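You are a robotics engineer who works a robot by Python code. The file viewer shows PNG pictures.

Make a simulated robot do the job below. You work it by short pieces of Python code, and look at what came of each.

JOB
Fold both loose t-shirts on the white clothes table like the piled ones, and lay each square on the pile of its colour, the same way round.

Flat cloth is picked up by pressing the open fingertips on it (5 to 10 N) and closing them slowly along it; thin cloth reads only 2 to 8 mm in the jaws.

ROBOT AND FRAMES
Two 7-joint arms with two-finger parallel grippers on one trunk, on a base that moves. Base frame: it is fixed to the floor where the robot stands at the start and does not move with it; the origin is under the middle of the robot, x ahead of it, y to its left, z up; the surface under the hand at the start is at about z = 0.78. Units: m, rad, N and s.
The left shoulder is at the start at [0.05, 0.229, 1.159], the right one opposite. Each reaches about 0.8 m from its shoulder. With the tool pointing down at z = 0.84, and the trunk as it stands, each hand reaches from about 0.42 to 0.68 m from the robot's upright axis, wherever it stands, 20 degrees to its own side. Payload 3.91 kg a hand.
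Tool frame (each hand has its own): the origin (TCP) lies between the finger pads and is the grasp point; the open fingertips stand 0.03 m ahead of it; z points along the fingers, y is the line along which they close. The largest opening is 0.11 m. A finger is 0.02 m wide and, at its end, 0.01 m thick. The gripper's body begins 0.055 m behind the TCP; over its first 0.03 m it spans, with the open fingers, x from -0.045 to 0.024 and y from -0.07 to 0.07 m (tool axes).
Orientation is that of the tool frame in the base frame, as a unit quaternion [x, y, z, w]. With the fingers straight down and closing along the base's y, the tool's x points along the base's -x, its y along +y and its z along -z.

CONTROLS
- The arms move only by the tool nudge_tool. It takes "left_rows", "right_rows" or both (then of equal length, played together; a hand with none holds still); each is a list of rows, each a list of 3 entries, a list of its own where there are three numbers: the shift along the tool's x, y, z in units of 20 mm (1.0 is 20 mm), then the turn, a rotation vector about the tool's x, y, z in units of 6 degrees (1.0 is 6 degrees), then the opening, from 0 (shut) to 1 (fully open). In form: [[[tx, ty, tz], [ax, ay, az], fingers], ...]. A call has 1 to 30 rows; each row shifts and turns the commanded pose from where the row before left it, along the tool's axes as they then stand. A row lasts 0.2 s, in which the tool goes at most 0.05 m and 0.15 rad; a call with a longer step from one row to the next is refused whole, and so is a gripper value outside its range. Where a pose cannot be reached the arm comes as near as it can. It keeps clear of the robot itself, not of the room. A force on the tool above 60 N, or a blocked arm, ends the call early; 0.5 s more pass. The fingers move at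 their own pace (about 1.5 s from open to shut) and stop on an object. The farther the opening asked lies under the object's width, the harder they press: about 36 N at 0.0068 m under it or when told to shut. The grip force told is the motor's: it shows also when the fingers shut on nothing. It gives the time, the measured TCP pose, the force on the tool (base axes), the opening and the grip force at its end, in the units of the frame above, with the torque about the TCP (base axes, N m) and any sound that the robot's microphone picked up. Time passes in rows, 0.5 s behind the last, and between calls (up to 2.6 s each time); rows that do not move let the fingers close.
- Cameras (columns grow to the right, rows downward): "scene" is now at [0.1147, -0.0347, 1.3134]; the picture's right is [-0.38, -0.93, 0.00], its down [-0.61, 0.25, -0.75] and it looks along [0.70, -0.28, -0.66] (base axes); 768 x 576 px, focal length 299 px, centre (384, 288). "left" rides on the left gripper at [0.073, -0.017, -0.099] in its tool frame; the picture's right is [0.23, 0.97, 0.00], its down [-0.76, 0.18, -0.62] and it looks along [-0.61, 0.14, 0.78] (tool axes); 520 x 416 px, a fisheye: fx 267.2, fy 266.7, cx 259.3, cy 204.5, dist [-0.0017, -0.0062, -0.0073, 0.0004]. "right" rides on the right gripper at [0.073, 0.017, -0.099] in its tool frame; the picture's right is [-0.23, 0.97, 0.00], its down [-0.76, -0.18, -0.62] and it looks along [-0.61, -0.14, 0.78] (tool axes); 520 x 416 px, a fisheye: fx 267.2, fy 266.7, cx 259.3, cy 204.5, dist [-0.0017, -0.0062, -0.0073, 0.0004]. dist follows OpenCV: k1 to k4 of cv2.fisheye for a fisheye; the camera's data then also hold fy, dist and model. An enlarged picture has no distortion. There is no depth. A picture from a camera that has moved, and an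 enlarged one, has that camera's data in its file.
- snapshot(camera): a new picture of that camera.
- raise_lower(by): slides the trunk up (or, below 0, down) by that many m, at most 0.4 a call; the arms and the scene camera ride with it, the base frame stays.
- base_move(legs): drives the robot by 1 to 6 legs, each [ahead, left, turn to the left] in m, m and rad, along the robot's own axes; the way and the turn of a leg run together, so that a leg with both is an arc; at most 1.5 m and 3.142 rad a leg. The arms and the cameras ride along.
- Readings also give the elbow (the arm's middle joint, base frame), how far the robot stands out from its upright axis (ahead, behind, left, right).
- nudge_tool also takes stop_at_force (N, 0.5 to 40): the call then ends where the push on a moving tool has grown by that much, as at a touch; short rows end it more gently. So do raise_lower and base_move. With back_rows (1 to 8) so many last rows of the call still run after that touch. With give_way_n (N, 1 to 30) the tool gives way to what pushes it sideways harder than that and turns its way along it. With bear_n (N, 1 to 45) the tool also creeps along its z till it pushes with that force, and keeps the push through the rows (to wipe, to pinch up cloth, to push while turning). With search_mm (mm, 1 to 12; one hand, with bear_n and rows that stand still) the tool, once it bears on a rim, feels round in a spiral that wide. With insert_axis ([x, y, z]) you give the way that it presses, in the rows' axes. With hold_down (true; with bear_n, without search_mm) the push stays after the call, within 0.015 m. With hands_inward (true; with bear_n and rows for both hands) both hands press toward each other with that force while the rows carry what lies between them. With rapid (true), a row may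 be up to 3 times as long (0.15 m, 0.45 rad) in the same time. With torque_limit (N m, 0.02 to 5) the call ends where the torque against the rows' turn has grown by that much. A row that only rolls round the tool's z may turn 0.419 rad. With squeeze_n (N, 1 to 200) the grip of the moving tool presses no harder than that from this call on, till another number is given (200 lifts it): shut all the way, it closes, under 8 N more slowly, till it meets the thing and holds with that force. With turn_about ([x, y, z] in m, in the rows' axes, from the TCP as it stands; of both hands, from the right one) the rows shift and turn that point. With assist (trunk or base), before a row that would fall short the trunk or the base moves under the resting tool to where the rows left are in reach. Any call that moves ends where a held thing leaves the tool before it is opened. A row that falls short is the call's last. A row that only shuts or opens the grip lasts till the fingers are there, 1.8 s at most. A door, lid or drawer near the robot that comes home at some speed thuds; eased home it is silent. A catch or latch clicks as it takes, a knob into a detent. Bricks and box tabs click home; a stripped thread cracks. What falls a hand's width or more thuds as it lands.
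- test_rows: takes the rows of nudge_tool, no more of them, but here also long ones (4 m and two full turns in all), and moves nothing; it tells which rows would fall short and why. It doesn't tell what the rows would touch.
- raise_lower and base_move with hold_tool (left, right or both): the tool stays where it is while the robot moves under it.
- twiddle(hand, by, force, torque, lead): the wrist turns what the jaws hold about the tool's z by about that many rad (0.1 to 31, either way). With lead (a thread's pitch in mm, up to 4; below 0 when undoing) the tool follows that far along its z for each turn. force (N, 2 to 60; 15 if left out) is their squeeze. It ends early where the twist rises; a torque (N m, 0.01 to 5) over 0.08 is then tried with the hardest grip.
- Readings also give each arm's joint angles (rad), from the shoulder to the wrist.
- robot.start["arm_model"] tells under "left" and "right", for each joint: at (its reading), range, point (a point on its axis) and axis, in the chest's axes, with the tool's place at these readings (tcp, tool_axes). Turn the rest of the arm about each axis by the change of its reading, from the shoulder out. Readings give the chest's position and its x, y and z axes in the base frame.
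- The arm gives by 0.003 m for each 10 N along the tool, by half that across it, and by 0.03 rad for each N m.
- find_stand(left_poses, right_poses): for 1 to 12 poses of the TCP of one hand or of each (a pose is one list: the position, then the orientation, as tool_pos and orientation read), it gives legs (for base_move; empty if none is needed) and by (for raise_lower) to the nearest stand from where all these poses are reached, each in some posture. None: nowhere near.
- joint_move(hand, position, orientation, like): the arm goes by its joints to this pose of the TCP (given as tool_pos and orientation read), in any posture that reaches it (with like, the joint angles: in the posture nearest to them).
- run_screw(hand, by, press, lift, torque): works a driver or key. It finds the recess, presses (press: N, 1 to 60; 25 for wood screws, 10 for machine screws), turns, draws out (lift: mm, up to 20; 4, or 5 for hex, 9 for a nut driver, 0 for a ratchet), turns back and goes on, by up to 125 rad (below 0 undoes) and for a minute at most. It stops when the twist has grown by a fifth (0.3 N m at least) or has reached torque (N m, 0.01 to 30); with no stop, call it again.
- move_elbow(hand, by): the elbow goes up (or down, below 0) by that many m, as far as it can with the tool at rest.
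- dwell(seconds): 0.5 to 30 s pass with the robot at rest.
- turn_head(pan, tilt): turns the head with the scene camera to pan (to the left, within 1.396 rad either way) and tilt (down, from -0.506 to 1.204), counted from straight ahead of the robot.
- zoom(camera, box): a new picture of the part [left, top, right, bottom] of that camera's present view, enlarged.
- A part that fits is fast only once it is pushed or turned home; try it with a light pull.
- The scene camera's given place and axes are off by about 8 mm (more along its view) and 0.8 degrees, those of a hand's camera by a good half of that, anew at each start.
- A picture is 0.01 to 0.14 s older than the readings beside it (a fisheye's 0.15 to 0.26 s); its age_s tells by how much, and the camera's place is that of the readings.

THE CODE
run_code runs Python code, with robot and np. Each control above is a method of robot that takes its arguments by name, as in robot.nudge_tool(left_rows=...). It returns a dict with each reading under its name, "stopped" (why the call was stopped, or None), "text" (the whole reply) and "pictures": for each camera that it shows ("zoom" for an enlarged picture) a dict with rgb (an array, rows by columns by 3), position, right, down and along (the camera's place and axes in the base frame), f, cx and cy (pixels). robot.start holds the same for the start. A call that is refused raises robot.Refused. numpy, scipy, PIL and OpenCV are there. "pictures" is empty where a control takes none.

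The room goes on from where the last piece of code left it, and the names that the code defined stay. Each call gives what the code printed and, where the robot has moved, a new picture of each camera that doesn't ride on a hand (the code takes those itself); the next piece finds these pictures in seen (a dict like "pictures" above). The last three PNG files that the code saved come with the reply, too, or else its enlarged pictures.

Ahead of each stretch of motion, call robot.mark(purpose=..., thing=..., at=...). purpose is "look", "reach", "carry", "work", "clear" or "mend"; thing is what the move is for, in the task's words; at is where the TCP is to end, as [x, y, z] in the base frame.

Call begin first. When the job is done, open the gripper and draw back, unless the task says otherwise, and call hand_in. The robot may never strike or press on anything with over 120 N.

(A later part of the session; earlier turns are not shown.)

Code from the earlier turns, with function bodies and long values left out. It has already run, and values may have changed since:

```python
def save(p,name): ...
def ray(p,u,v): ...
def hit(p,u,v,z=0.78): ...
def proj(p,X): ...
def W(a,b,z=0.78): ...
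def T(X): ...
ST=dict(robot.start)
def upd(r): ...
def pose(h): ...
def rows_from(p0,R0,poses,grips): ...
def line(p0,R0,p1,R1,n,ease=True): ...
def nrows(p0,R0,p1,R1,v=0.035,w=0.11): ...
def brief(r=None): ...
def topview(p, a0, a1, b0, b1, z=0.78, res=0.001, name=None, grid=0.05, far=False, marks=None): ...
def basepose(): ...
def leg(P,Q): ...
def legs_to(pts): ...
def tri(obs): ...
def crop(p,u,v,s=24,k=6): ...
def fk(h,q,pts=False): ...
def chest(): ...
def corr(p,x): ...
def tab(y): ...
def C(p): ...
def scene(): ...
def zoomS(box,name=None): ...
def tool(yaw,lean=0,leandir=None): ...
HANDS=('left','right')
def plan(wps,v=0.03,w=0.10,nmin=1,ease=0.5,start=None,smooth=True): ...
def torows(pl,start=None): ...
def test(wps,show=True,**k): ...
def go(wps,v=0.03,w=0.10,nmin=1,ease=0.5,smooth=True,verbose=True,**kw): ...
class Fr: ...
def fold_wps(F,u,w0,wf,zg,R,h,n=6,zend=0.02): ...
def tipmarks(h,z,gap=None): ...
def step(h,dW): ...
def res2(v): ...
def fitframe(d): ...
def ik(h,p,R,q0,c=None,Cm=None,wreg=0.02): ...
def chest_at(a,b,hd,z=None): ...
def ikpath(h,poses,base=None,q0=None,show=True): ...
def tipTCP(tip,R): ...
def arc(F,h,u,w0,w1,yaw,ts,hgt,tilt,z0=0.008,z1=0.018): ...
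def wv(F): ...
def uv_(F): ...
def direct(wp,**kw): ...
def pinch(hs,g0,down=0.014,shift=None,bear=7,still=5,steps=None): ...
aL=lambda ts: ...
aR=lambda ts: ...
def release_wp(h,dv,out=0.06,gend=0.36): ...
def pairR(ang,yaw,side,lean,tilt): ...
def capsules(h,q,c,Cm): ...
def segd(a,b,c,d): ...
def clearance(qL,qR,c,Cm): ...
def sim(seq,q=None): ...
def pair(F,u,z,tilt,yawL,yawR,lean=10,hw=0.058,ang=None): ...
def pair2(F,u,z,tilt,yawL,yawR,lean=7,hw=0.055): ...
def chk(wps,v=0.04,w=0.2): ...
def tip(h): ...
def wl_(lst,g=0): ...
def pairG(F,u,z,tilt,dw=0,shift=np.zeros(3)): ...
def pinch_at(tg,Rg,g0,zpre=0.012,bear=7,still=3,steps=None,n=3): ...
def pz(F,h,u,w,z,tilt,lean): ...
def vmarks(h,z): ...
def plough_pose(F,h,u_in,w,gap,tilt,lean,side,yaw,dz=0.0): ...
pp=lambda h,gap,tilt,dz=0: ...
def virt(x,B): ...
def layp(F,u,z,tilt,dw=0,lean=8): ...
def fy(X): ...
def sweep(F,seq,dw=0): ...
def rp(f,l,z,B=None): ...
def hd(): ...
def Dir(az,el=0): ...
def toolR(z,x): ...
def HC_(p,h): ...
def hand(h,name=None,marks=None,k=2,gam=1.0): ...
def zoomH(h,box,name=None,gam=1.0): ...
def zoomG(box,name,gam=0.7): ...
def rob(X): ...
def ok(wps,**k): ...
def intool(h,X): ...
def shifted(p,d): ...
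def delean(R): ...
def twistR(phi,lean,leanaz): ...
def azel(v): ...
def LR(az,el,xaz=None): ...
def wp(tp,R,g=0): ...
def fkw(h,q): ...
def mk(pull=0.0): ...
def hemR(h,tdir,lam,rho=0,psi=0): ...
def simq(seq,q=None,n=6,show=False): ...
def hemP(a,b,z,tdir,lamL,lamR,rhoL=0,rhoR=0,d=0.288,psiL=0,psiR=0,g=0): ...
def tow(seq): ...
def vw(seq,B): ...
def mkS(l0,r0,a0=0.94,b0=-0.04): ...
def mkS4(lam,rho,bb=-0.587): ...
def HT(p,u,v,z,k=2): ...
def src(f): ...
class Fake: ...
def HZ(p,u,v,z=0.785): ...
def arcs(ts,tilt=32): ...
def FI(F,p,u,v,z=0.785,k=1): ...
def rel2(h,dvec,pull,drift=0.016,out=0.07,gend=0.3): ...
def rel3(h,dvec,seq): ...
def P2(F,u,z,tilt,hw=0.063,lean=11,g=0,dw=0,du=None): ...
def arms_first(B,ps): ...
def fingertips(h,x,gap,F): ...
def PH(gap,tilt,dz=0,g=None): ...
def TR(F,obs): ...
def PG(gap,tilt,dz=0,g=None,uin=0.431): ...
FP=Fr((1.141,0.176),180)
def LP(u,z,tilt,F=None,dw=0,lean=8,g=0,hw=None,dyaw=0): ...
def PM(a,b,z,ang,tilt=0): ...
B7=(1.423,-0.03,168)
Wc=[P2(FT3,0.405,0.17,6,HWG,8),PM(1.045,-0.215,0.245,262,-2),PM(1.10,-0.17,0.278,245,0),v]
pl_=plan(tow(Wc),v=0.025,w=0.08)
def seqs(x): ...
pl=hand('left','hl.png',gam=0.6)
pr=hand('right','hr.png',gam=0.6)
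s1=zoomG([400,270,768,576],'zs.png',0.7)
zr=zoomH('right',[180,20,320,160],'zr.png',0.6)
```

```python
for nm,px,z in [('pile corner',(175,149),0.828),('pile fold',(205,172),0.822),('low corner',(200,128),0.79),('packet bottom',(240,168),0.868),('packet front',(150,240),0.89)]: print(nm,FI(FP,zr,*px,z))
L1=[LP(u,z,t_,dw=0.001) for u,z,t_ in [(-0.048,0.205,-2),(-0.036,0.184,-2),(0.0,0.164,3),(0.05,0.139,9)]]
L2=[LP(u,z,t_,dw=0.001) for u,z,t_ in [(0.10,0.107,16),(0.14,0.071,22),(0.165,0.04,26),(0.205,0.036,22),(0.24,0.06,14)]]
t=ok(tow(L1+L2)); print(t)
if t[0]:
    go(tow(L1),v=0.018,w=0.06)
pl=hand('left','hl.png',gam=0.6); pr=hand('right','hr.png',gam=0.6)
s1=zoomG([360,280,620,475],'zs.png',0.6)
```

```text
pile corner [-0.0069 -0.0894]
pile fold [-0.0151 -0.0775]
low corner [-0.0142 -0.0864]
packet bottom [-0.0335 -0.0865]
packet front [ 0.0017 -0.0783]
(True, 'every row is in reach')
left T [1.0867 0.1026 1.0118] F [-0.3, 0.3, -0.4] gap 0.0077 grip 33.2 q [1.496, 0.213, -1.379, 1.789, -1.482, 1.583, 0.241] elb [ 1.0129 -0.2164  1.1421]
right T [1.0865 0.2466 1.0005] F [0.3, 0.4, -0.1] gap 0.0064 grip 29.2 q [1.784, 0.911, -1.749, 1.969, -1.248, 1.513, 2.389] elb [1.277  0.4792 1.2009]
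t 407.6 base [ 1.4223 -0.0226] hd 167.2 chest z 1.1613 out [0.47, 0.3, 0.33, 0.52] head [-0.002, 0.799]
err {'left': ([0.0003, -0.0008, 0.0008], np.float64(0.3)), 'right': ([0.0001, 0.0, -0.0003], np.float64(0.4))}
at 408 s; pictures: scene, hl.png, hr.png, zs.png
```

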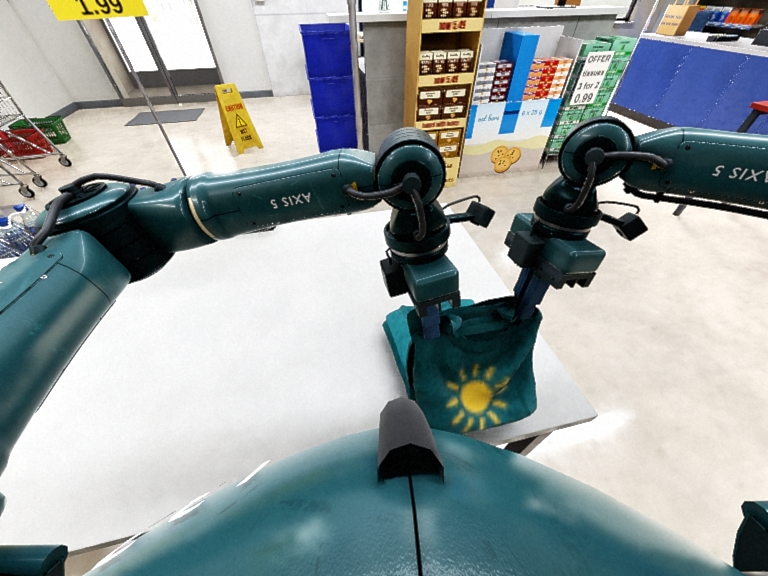

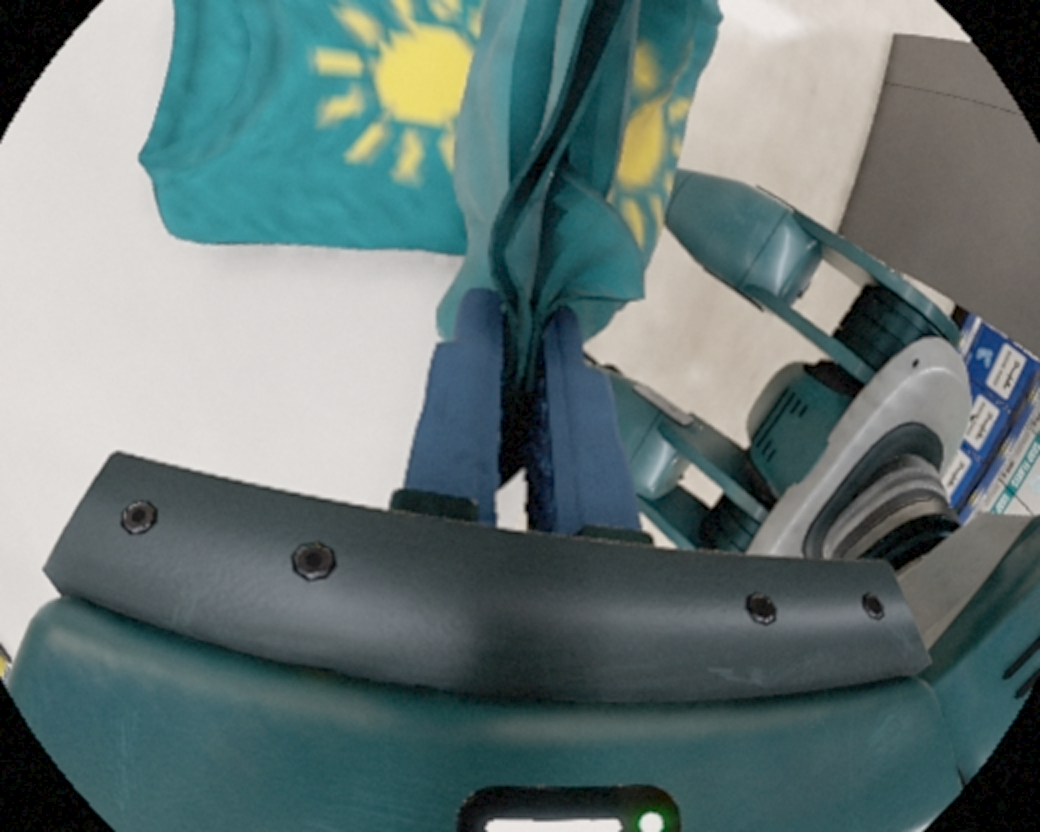

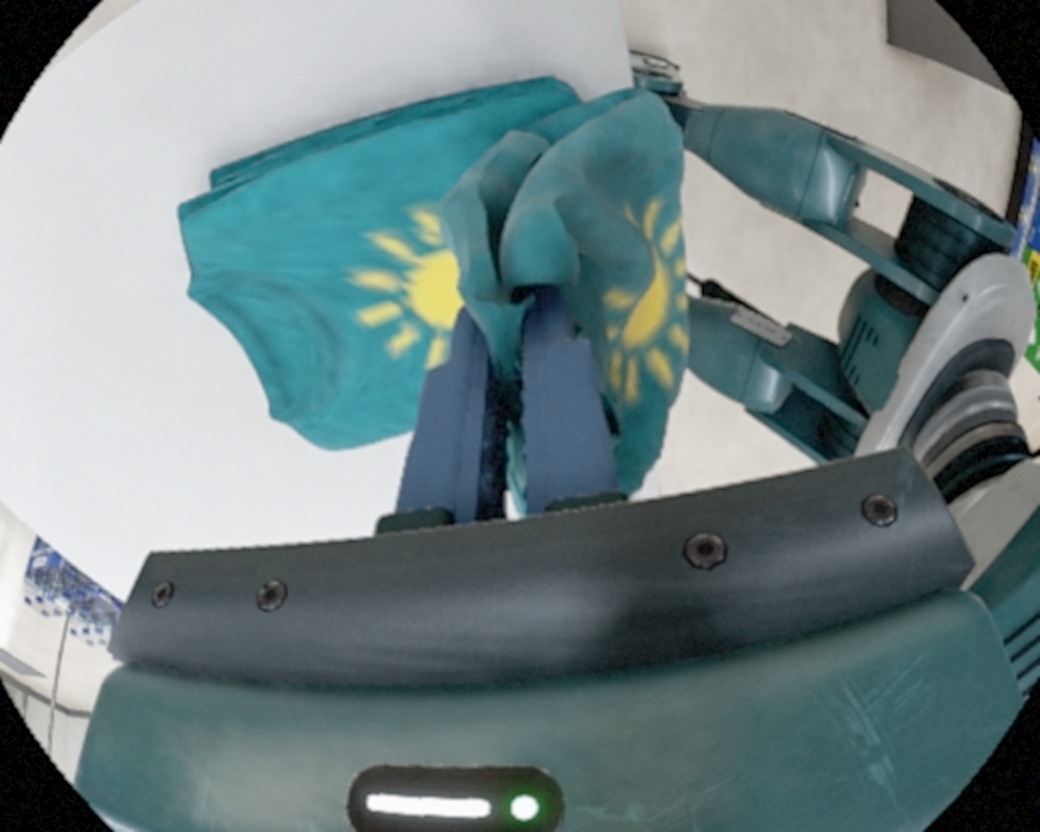

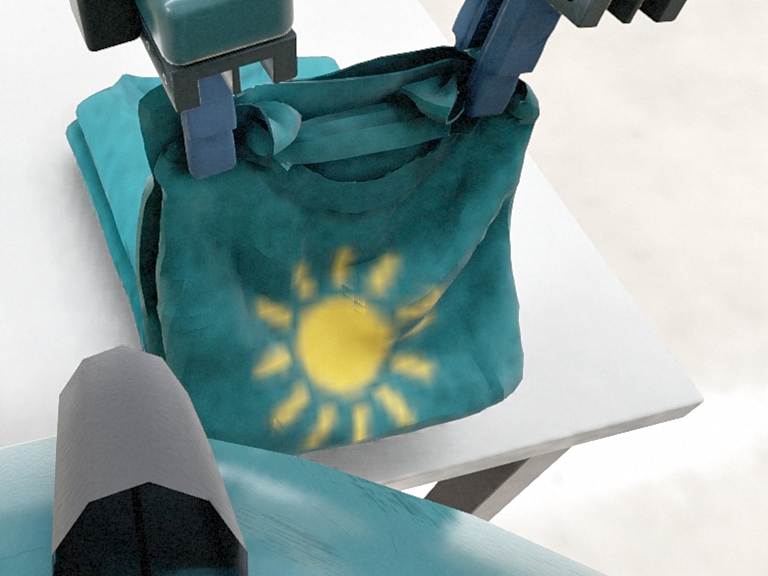

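```python
print('fold corner',TR(FP,[(pr,655/2,95/2),(s1,519,385)]))
for z in (0.83,0.845,0.86): print(z,'R corner',FI(FP,pr,655,95,z,k=2),'R fold',FI(FP,pr,683,150,z,k=2),FI(FP,pr,688,340,z,k=2),'L',FI(FP,pl,718,20,z,k=2),FI(FP,pl,668,200,z,k=2),'S',FI(FP,s1,519,385,z),FI(FP,s1,420,428,z),FI(FP,s1,300,452,z))
print('pile',FI(FP,pr,548,77,0.828,k=2),FI(FP,pr,578,98,0.822,k=2),FI(FP,pr,189,293,0.83,k=2),FI(FP,pr,272,416,0.83,k=2),FI(FP,pl,139,158,0.838,k=2))
print('sun',TR(FP,[(pl,645/2,145/2),(s1,343,345)]))
for h in HANDS: print(h,np.round(FP.inv(T(tip(h))[:2]),4),round(tip(h)[2],4))
```

```text
fold corner (array([-0.0453, -0.0847]), 0.8513, array([[ 0.2, -0.2],
       [-0.5, -0.3]]))
0.83 R corner [-0.0536 -0.0783] R fold [-0.0665 -0.0438] [-0.0643  0.0959] L [-0.0648 -0.0841] [-0.0662  0.0336] S [-0.0396 -0.0971] [-0.0481 -0.033 ] [-0.045  0.034]
0.845 R corner [-0.0476 -0.0827] R fold [-0.0598 -0.0502] [-0.0577  0.0815] L [-0.0568 -0.079 ] [-0.0581  0.0326] S [-0.0438 -0.0885] [-0.0521 -0.0264] [-0.0491  0.0385]
0.86 R corner [-0.0416 -0.0871] R fold [-0.053  -0.0566] [-0.0511  0.0671] L [-0.0487 -0.0738] [-0.05    0.0316] S [-0.0479 -0.0799] [-0.056  -0.0198] [-0.0531  0.0431]
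pile [-0.0007 -0.0983] [-0.0148 -0.0823] [ 0.2215 -0.0538] [0.2239 0.0529] [0.2314 0.0516]
sun (array([-0.0168,  0.0084]), 0.8844, array([[-0.5,  0.4],
       [ 1.2,  0.1]]))
left [0.0496 0.0691] 0.9825
right [ 0.05   -0.0664] 0.9711
at 408 s; pictures: none, as the robot has not moved
```

```python
L2=[LP(u,z,t_,dw=0.001) for u,z,t_ in [(0.098,0.108,16),(0.133,0.072,22),(0.151,0.042,26)]]
t=ok(tow(L2)); print(t)
if t[0]:
    go(tow(L2),v=0.016,w=0.06)
pl=hand('left','hl.png',gam=0.6); pr=hand('right','hr.png',gam=0.6)
s1=zoomG([360,280,580,445],'zs.png',0.6)
```

```text
(True, 'every row is in reach')
left T [0.9764 0.1033 0.9111] F [-0.3, 0.4, -0.2] gap 0.0077 grip 32.7 q [1.314, 0.129, -1.407, 1.114, -1.386, 1.611, -0.344] elb [ 1.0257 -0.1927  1.086 ]
right T [0.9777 0.2469 0.9001] F [0.1, 0.7, -0.1] gap 0.0061 grip 28.8 q [1.524, 0.433, -1.815, 1.107, -1.168, 1.672, 2.025] elb [1.1653 0.3811 1.143 ]
t 410.2 base [ 1.4224 -0.0226] hd 167.2 chest z 1.1613 out [0.64, 0.3, 0.32, 0.41] head [-0.002, 0.799]
err {'left': ([-0.0006, -0.0001, -0.0003], np.float64(0.3)), 'right': ([0.0007, 0.0003, -0.0011], np.float64(0.2))}
at 412 s; pictures: scene, hl.png, hr.png, zs.png
```

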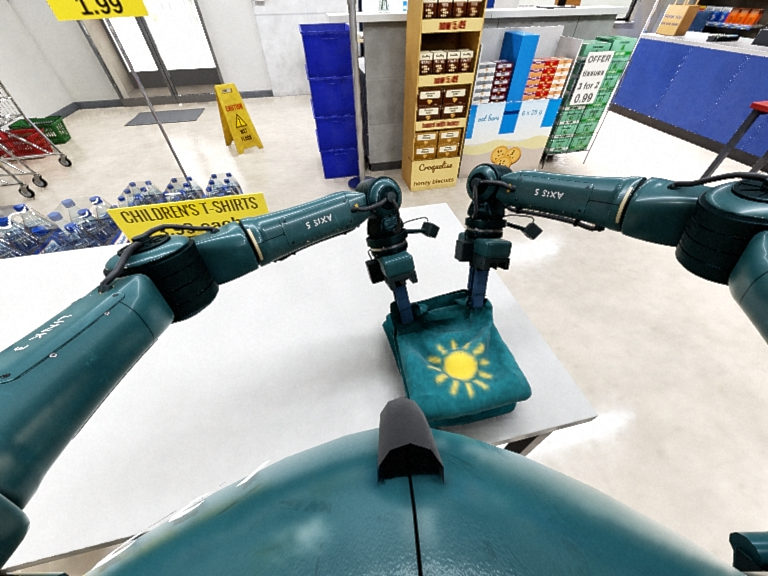

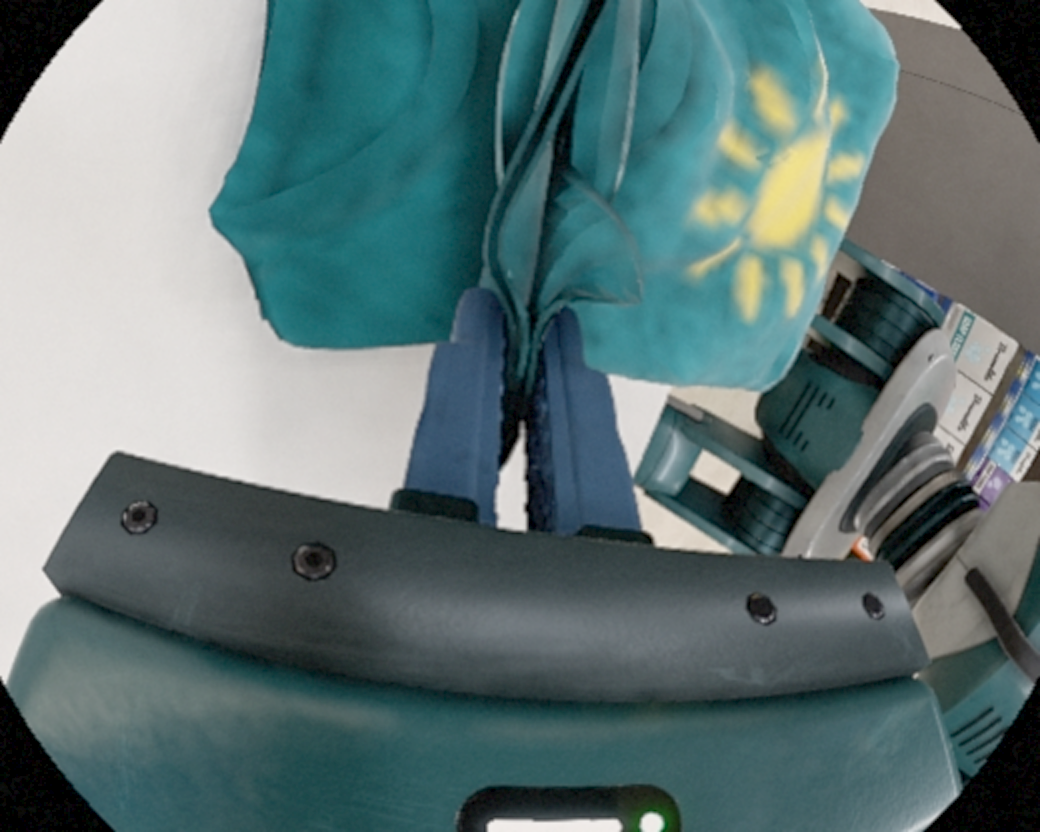

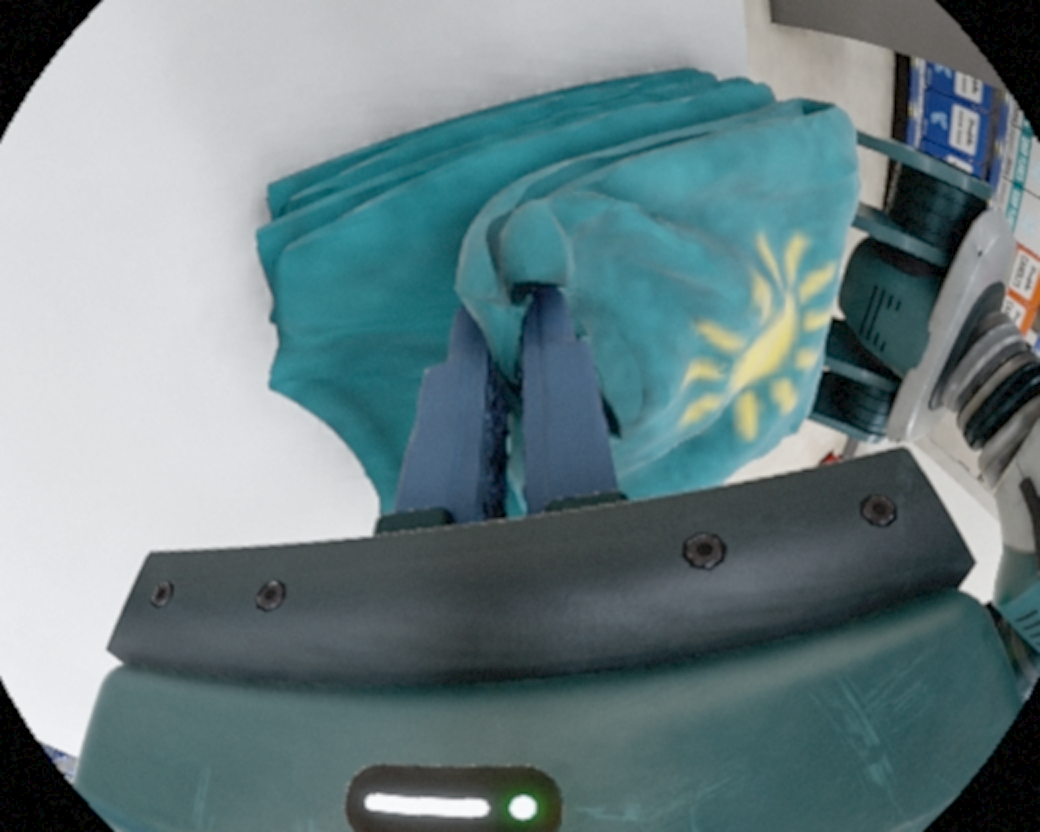

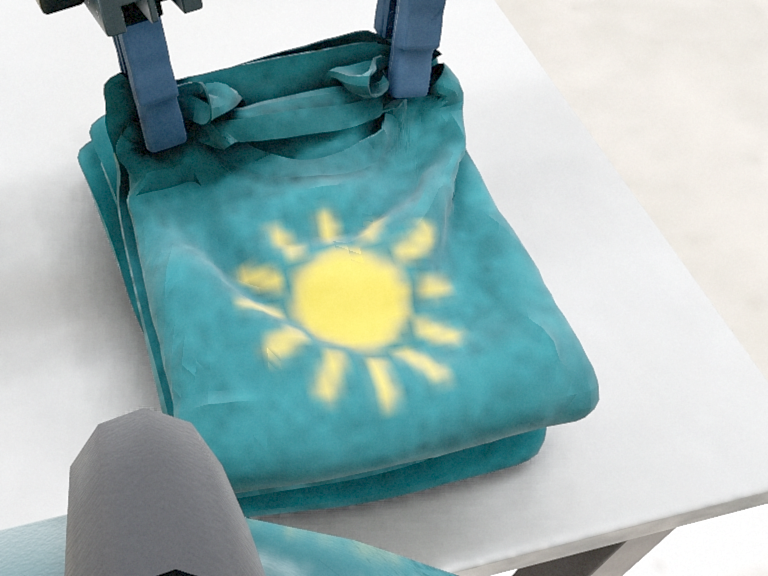

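```python
print('fold corner',TR(FP,[(pr,845/2,112/2),(s1,594,405)]))
print('sun',TR(FP,[(pr,765/2,352/2),(s1,351,297)]),TR(FP,[(pl,790/2,192/2),(s1,351,297)]))
for z in (0.84,0.85,0.86): print(z,'S',FI(FP,s1,594,410,z),FI(FP,s1,420,460,z),FI(FP,s1,245,490,z),'side',FI(FP,s1,172,400,z),FI(FP,s1,545,285,z),'R',FI(FP,pr,845,112,z,k=2),'L',FI(FP,pl,770,388,z,k=2))
print('pile low', FI(FP,s1,540,455,0.785),FI(FP,s1,400,497,0.785),FI(FP,s1,260,515,0.785))
print('pile top', FI(FP,pr,765,87,0.822,k=2),FI(FP,pr,270,386,0.83,k=2),FI(FP,pl,210,212,0.838,k=2))
for h in HANDS: print(h,np.round(FP.inv(T(tip(h))[:2]),4),round(tip(h)[2],4))
```

```text
fold corner (array([-0.0267, -0.0838]), 0.8619, array([[-0.4,  0.6],
       [ 1.6,  0.1]]))
sun (array([0.0421, 0.008 ]), 0.8769, array([[ 0.3, -0.5],
       [-1.2, -0.7]])) (array([0.0406, 0.0076]), 0.8791, array([[-0.6,  0.8],
       [ 1.7, -0.4]]))
0.84 S [-0.0215 -0.0945] [-0.0246 -0.0047] [-0.0192  0.0772] side [0.0282 0.0973] [ 0.0435 -0.1066] R [-0.0643 -0.072 ] L [-0.0851  0.1272]
0.85 S [-0.0247 -0.0887] [-0.0278 -0.0008] [-0.0225  0.0794] side [0.0239 0.099 ] [ 0.039  -0.1005] R [-0.0475 -0.0776] L [-0.0657  0.1201]
0.86 S [-0.0279 -0.0829] [-0.0309  0.0031] [-0.0258  0.0816] side [0.0197 0.1008] [ 0.0344 -0.0945] R [-0.0306 -0.0831] L [-0.0463  0.113 ]
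pile low [-0.0187 -0.0866] [-0.0218 -0.0085] [-0.0143  0.0618]
pile top [-0.0184 -0.0877] [ 0.2261 -0.0576] [0.2339 0.0507]
left [0.1515 0.0686] 0.8844
right [ 0.1502 -0.0668] 0.8734
at 412 s; pictures: none, as the robot has not moved
```

```python
def SW(uo,zo,gap,tilt):
    t_=np.radians(tilt)
    return LP(uo+gap/2*np.cos(t_),zo-gap/2*np.sin(t_),tilt,dw=0.0,g=gap/0.11)
drag=[LP(0.166,0.039,26,dw=0.0)]
sw=[SW(*x) for x in [(0.164,0.040,0.017,25),(0.168,0.038,0.024,24),(0.176,0.034,0.030,22),(0.187,0.029,0.032,20),(0.199,0.025,0.032,18),(0.211,0.024,0.032,16),(0.223,0.027,0.032,14),(0.235,0.041,0.032,11),(0.242,0.07,0.032,7)]]
t=ok(tow(drag+sw)); print(t); chk(tow(drag+sw))
if t[0]:
    go(tow(drag),v=0.008,w=0.06)
pl=hand('left',None); pr=hand('right','hr.png',gam=0.6)
s1=zoomG([360,280,580,445],'zs.png',0.6)
```

```text
(True, 'every row is in reach')
clearance [0.03 0.03 0.03 0.03] ikerr 0.0 {'left': [1.45, 0.07, -1.46, 0.92, -1.55, 1.52, -0.51], 'right': [1.58, 0.31, -1.78, 0.86, -1.26, 1.49, 1.88]}
left T [0.9617 0.1039 0.9079] F [-0.2, 0.4, -0.1] gap 0.0077 grip 32.7 q [1.321, 0.099, -1.408, 1.021, -1.388, 1.623, -0.407] elb [ 1.0265 -0.1838  1.0872]
right T [0.9624 0.2478 0.8982] F [0.3, 0.6, -0.2] gap 0.0061 grip 28.3 q [1.513, 0.379, -1.813, 0.997, -1.171, 1.691, 1.976] elb [1.1565 0.3671 1.1399]
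t 417.0 base [ 1.4223 -0.0226] hd 167.2 chest z 1.1613 out [0.65, 0.3, 0.31, 0.39] head [-0.002, 0.799]
err {'left': ([-0.0003, -0.0005, -0.0005], np.float64(0.3)), 'right': ([0.0004, 0.0002, -0.0], np.float64(0.2))}
at 419 s; pictures: scene, hr.png, zs.png
```

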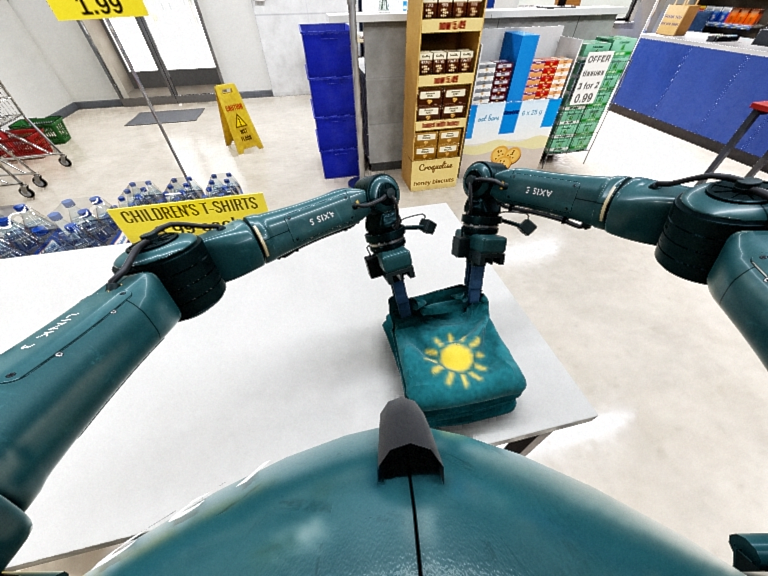

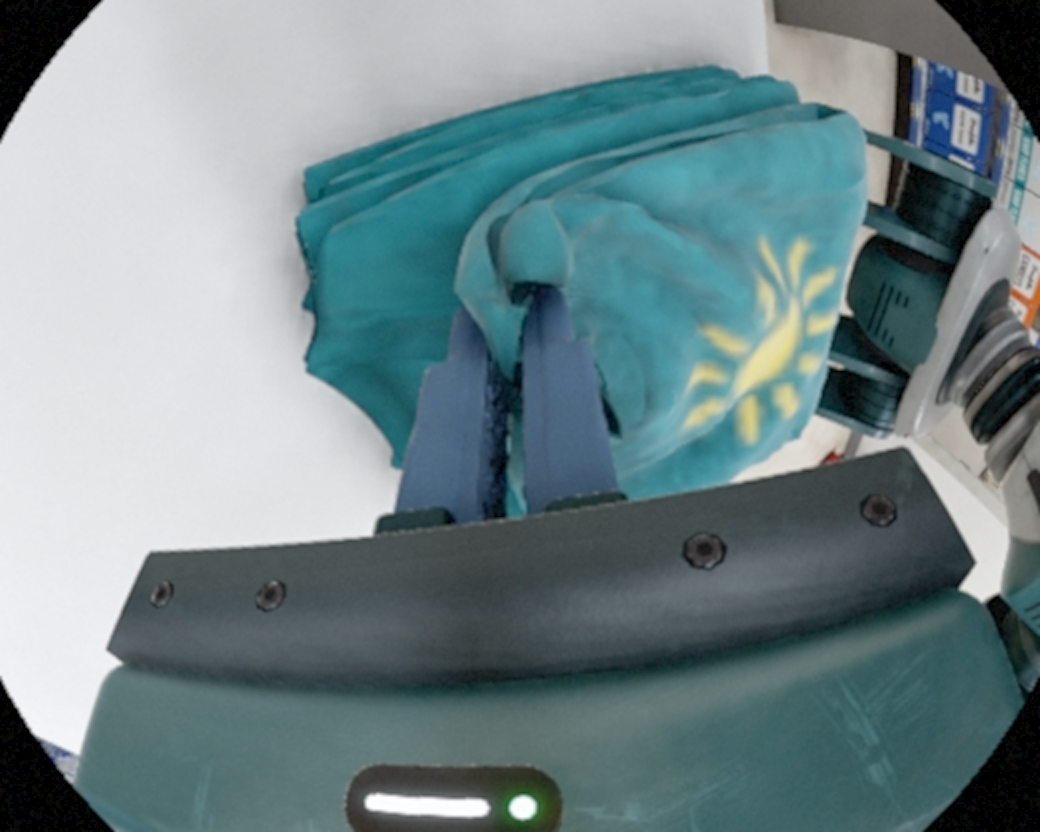

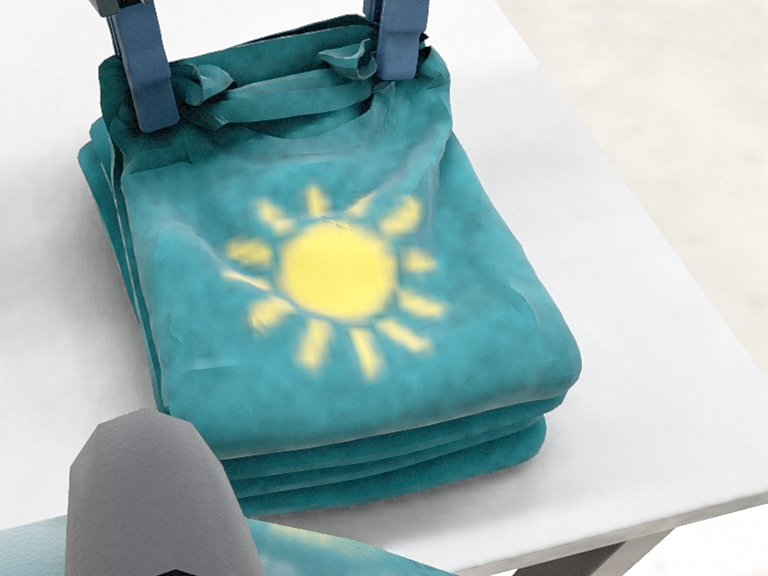

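```python
robot.mark(purpose='clear',thing='folded teal t-shirt on its pile',at=[float(x) for x in sw[-1]['left'][0]])
direct(tow(sw))
pl=hand('left','hl.png',gam=0.6); pr=hand('right','hr.png',gam=0.6)
s1=zoomG([350,260,590,440],'zs.png',0.6)
```

```text
left T [0.8795 0.1044 0.9403] F [-0.6, 0.3, -0.3] gap 0.0304 grip 0.1 q [1.45, 0.077, -1.454, 0.925, -1.555, 1.517, -0.506] elb [ 1.0213 -0.1752  1.1259]
right T [0.8787 0.2482 0.9306] F [-0.1, 0.5, 0.0] gap 0.0304 grip 0.1 q [1.574, 0.311, -1.768, 0.859, -1.269, 1.496, 1.876] elb [1.1455 0.348  1.1581]
t 421.3 base [ 1.4223 -0.0226] hd 167.2 chest z 1.1613 out [0.67, 0.3, 0.3, 0.37] head [-0.002, 0.799]
at 421 s; pictures: scene, hl.png, hr.png, zs.png
```

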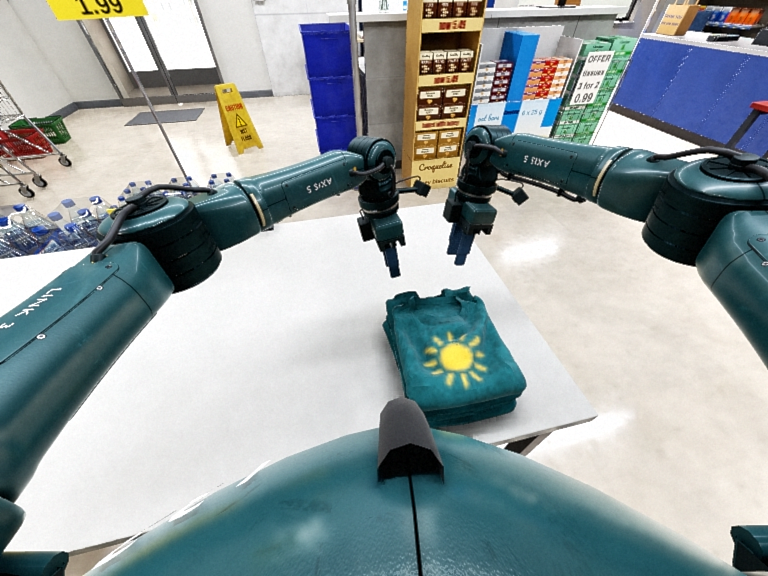

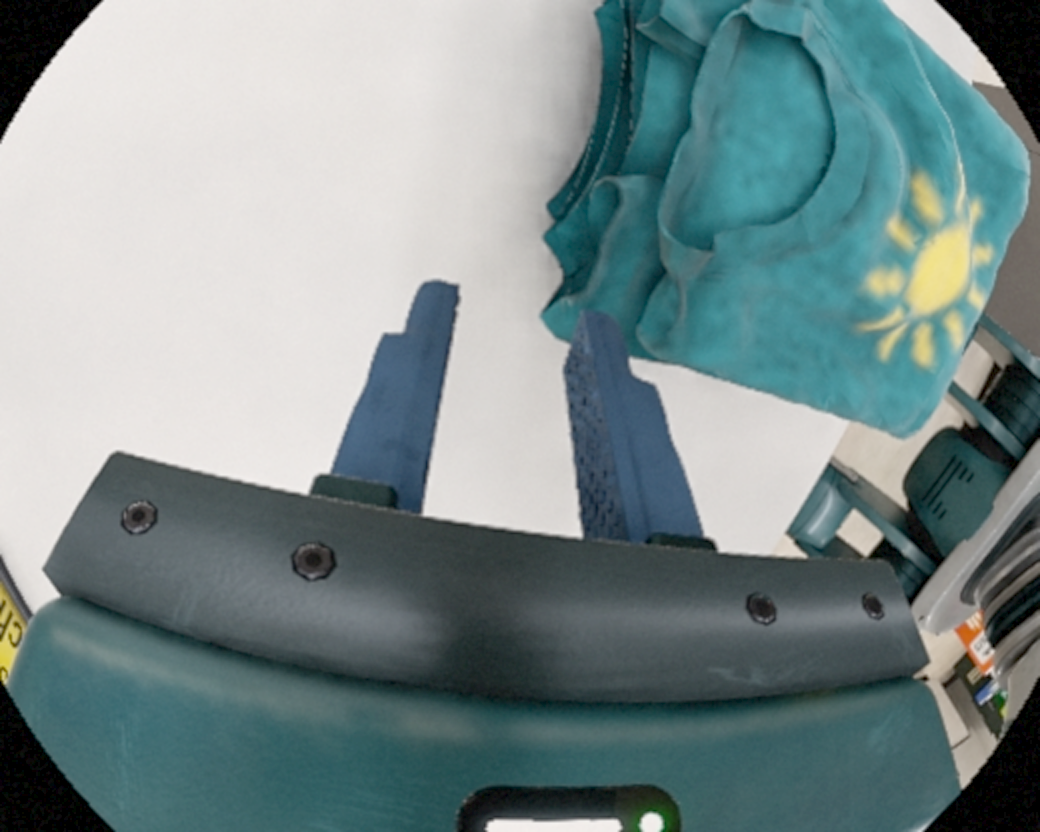

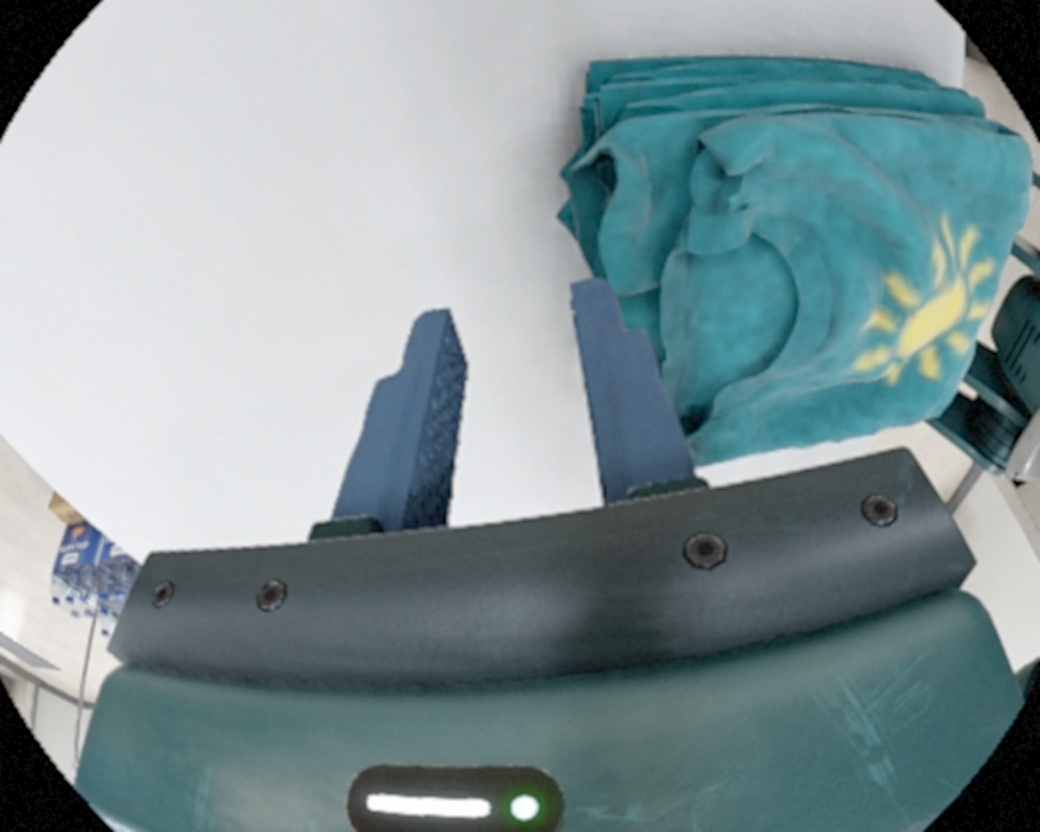

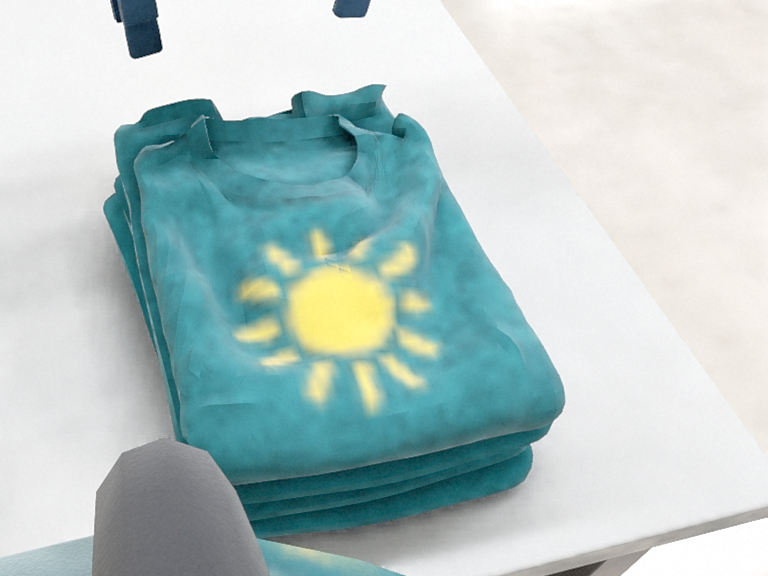

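```python
zl=zoomH('left',[255,0,420,190],'zl.png',0.6); zr=zoomH('right',[265,20,425,200],'zr.png',0.6)
s2=zoomG([375,275,500,345],'zs2.png',0.55)
for nm,obs in [('neck -b',[(pl,712/2,250/2),(s1,203,117)]),('neck +b',[(pl,745/2,12/2),(s1,338,117)]),('hem corner -b',[(pl,543/2,318/2),(s1,118,128)]),('hem +b',[(pr,608/2,140/2),(s1,386,86)]),('sh -b',[(pl,640/2,335/2),(s1,135,155)]),('sh +b',[(pr,700/2,138/2),(s1,400,118)]),('sun',[(pl,942/2,268/2),(s1,341,311)]),('fold +b',[(pr,1022/2,140/2),(s1,560,403)]),('flap corner -b',[(pl,610/2,180/2),(s1,212,101)])]:
    print(nm,TR(FP,obs))
```

```text
neck -b (array([0.1941, 0.039 ]), 0.8896, array([[-3.4,  4.6],
       [ 6.6,  0.1]]))
neck +b (array([ 0.1953, -0.0521]), 0.8672, array([[-2.2,  3.6],
       [ 5.2, -2. ]]))
hem corner -b (array([0.2322, 0.0863]), 0.8499, array([[-0.8,  1. ],
       [ 1.5,  0.4]]))
hem +b (array([ 0.2163, -0.0953]), 0.8609, array([[-2.3,  3.9],
       [ 4.3,  1.8]]))
sh -b (array([0.1955, 0.0826]), 0.8634, array([[-1.8,  2.4],
       [ 3.8,  0.8]]))
sh +b (array([ 0.1857, -0.091 ]), 0.8632, array([[-2.4,  3.9],
       [ 4.9,  1.6]]))
sun (array([0.0547, 0.0069]), 0.8813, array([[-1.8,  2.1],
       [ 5.7, -1.2]]))
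fold +b (array([-0.0103, -0.0841]), 0.8636, array([[-0.4,  0.5],
       [ 1.9,  0.1]]))
flap corner -b (array([0.2269, 0.0246]), 0.8665, array([[-0.8,  1.2],
       [ 1.6,  0. ]]))
at 421 s; pictures: zl.png, zr.png, zs2.png
```

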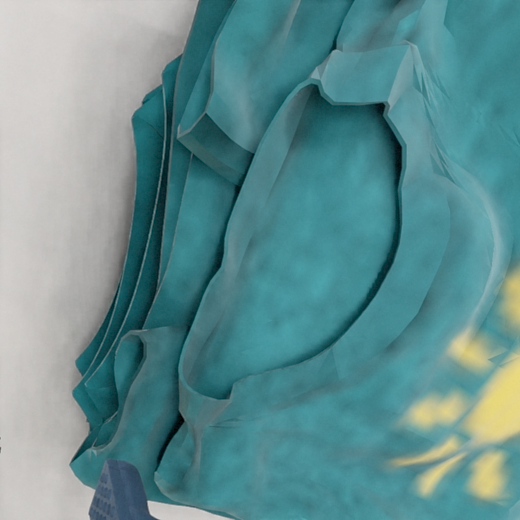

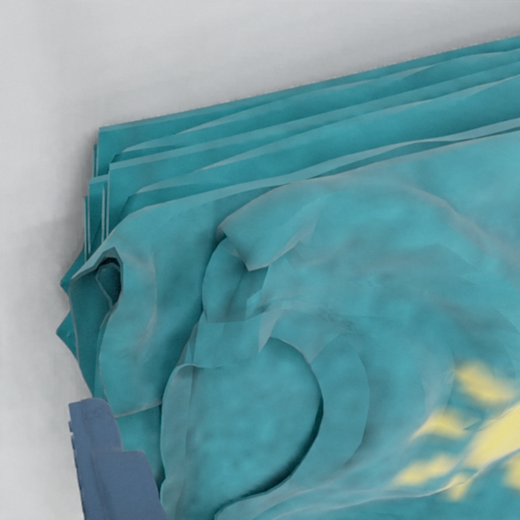

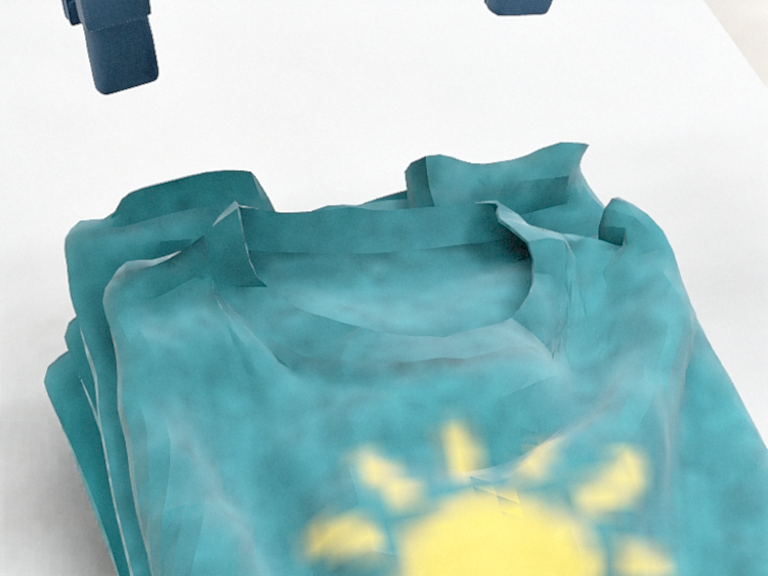

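```python
from PIL import ImageDraw
def rayscan(pA,pxA,pB,zs):
    out=[]
    for z in zs:
        X=hit(pA,pxA[0],pxA[1],z); out.append((z,np.round(FP.inv(T(X)[:2]),4).tolist(),np.round(proj(pB,X),0).tolist()))
    return out
zs=[0.85,0.855,0.86,0.865,0.87,0.875,0.88,0.885]
for nm,px in [('band top mid',(375,205)),('band base mid',(375,247)),('front neck',(420,337)),('band top left',(290,212)),('band top right',(460,205))]:
    print(nm)
    for a,b in zip(rayscan(s2,px,zl,zs),rayscan(s2,px,zr,zs)): print('  ',a,b[2])
```

```text
band top mid
   (0.85, [0.2183, -0.0167], [[176.0, 215.0]]) [[115.0, 439.0]]
   (0.855, [0.2141, -0.0145], [[190.0, 224.0]]) [[128.0, 447.0]]
   (0.86, [0.2099, -0.0124], [[204.0, 234.0]]) [[142.0, 455.0]]
   (0.865, [0.2057, -0.0103], [[218.0, 244.0]]) [[157.0, 464.0]]
   (0.87, [0.2015, -0.0082], [[233.0, 254.0]]) [[171.0, 473.0]]
   (0.875, [0.1973, -0.006], [[248.0, 264.0]]) [[186.0, 482.0]]
   (0.88, [0.1931, -0.0039], [[263.0, 275.0]]) [[201.0, 491.0]]
   (0.885, [0.1889, -0.0018], [[279.0, 286.0]]) [[217.0, 501.0]]
band base mid
   (0.85, [0.2001, -0.0101], [[212.0, 249.0]]) [[158.0, 439.0]]
   (0.855, [0.1961, -0.008], [[225.0, 258.0]]) [[171.0, 447.0]]
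   (0.86, [0.1921, -0.006], [[239.0, 268.0]]) [[185.0, 456.0]]
   (0.865, [0.1881, -0.0039], [[252.0, 277.0]]) [[199.0, 464.0]]
   (0.87, [0.1841, -0.0019], [[266.0, 287.0]]) [[213.0, 473.0]]
   (0.875, [0.1801, 0.0002], [[281.0, 297.0]]) [[228.0, 482.0]]
   (0.88, [0.1761, 0.0022], [[295.0, 307.0]]) [[243.0, 491.0]]
   (0.885, [0.1721, 0.0043], [[311.0, 318.0]]) [[258.0, 500.0]]
front neck
   (0.85, [0.1602, -0.0111], [[299.0, 274.0]]) [[251.0, 412.0]]
   (0.855, [0.1566, -0.009], [[311.0, 282.0]]) [[264.0, 420.0]]
   (0.86, [0.153, -0.007], [[324.0, 291.0]]) [[278.0, 428.0]]
   (0.865, [0.1494, -0.0049], [[337.0, 300.0]]) [[292.0, 437.0]]
   (0.87, [0.1458, -0.0028], [[351.0, 310.0]]) [[307.0, 446.0]]
   (0.875, [0.1423, -0.0008], [[364.0, 319.0]]) [[321.0, 455.0]]
   (0.88, [0.1387, 0.0013], [[379.0, 329.0]]) [[337.0, 464.0]]
   (0.885, [0.1351, 0.0033], [[393.0, 339.0]]) [[352.0, 473.0]]
band top left
   (0.85, [0.222, 0.0129], [[141.0, 301.0]]) [[113.0, 491.0]]
   (0.855, [0.2177, 0.0147], [[154.0, 310.0]]) [[125.0, 499.0]]
   (0.86, [0.2135, 0.0165], [[166.0, 319.0]]) [[138.0, 507.0]]
   (0.865, [0.2093, 0.0183], [[179.0, 328.0]]) [[151.0, 514.0]]
   (0.87, [0.205, 0.0201], [[193.0, 338.0]]) [[164.0, 522.0]]
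   (0.875, [0.2008, 0.0219], [[207.0, 348.0]]) [[178.0, 531.0]]
   (0.88, [0.1966, 0.0237], [[221.0, 358.0]]) [[191.0, 539.0]]
   (0.885, [0.1923, 0.0255], [[235.0, 368.0]]) [[206.0, 547.0]]
band top right
   (0.85, [0.2115, -0.0452], [[225.0, 121.0]]) [[125.0, 375.0]]
   (0.855, [0.2074, -0.0427], [[239.0, 131.0]]) [[141.0, 384.0]]
   (0.86, [0.2033, -0.0403], [[254.0, 141.0]]) [[156.0, 393.0]]
   (0.865, [0.1992, -0.0379], [[270.0, 151.0]]) [[172.0, 403.0]]
   (0.87, [0.195, -0.0355], [[286.0, 162.0]]) [[188.0, 413.0]]
   (0.875, [0.1909, -0.033], [[302.0, 173.0]]) [[204.0, 423.0]]
   (0.88, [0.1868, -0.0306], [[319.0, 185.0]]) [[221.0, 433.0]]
   (0.885, [0.1827, -0.0282], [[336.0, 196.0]]) [[238.0, 443.0]]
at 421 s; pictures: none, as the robot has not moved
```

```python
RL_=tool(268,0); RR_=tool(285,0)
w_={'left':[(W(0.90,0.06,1.02),pose('left')[1],0.6),(rp(0.40,0.17,1.08),RL_,1.0)],
    'right':[(W(0.91,0.27,1.02),pose('right')[1],0.6),(rp(0.38,-0.32,1.08),RR_,1.0)]}
print({h:np.round(T(w_[h][-1][0]),3) for h in HANDS})
t=ok(w_); print(t); chk(w_)
if t[0]:
    robot.mark(purpose='clear',thing='both t-shirt piles',at=[float(x) for x in w_['left'][-1][0]])
    go(w_,v=0.035,w=0.08)
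s=scene()
s1=zoomG([350,260,590,440],'zs.png',0.6)
topview(s1,0.85,1.22,0.0,0.36,z=0.86,res=0.0005,name='tv.png',far=True)
```

```text
{'left': array([ 0.995, -0.1  ,  1.08 ]), 'right': array([1.122, 0.373, 1.08 ])}
(True, 'every row is in reach')
clearance [0.05 0.07 0.1  0.13 0.16 0.21 0.25 0.3  0.33] ikerr 0.0 {'left': [1.67, 0.77, -1.33, 1.96, -1.38, 1.83, -0.16], 'right': [1.99, 1.25, -1.69, 2.02, -1.33, 1.77, 1.87]}
left T [ 0.9951 -0.1007  1.0802] F [-0.5, 0.2, -0.1] gap 0.1101 grip 0.0 q [1.719, 0.78, -1.388, 1.967, -1.358, 1.792, -0.164] elb [ 1.0529 -0.3872  1.2   ]
right T [1.1221 0.373  1.0806] F [0.0, 0.4, -0.1] gap 0.1094 grip 0.0 q [2.007, 1.25, -1.707, 2.012, -1.323, 1.763, 1.874] elb [1.3809 0.5125 1.2089]
t 423.8 base [ 1.4223 -0.0226] hd 167.2 chest z 1.1622 out [0.47, 0.3, 0.5, 0.58] head [-0.002, 0.799]
err {'left': ([0.0005, -0.0006, 0.0002], np.float64(0.1)), 'right': ([-0.0002, -0.0003, 0.0006], np.float64(0.5))}
at 424 s; pictures: scene, zs.png, tv.png
```

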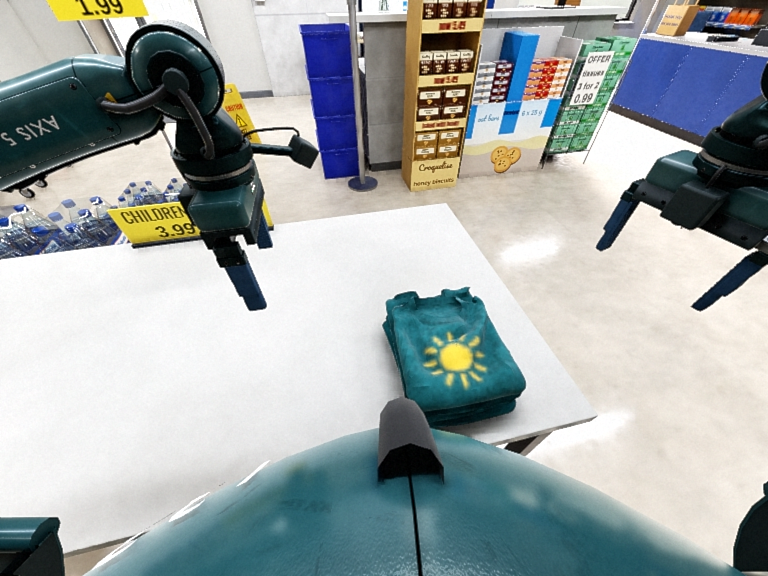

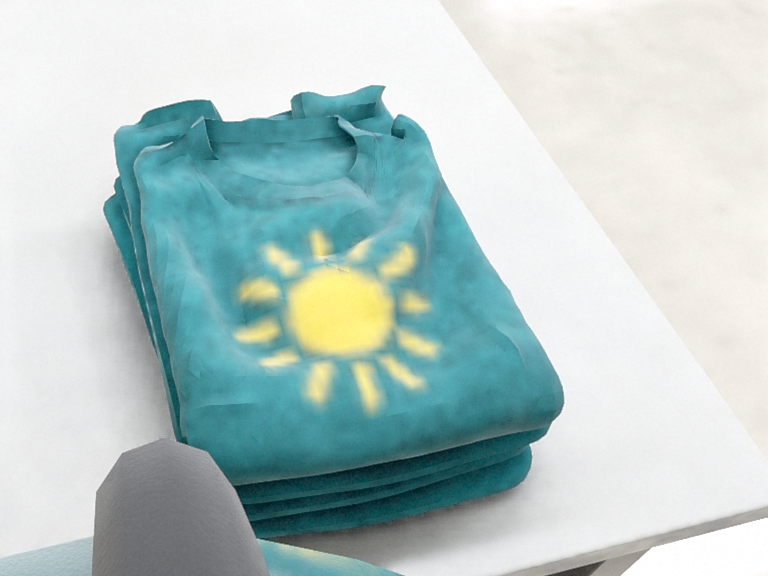

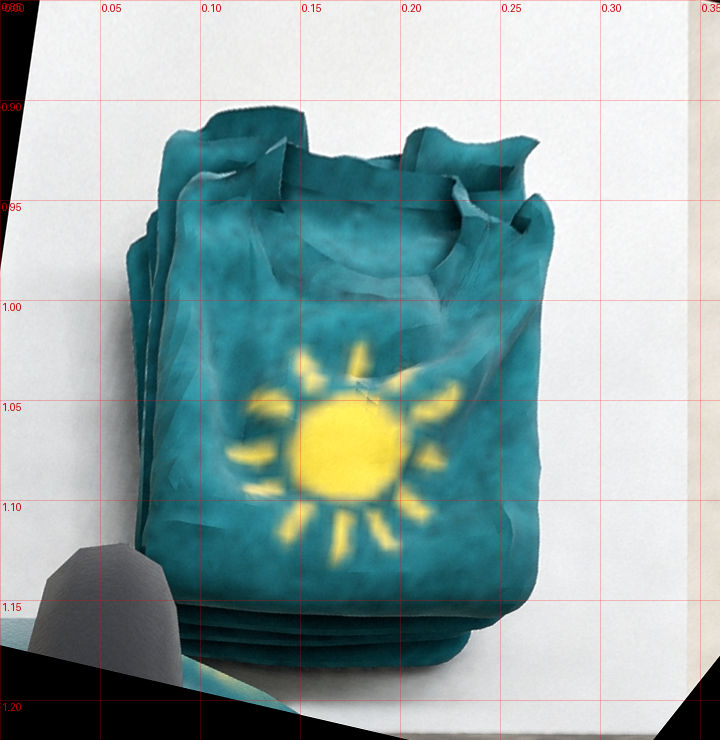

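```python
pl=hand('left','hl.png',gam=0.8); pr=hand('right','hr.png',gam=0.8)
print(ST['left_finger_gap'],ST['right_finger_gap'])
```

```text
0.1101 0.1094
at 424 s; pictures: hl.png, hr.png
```

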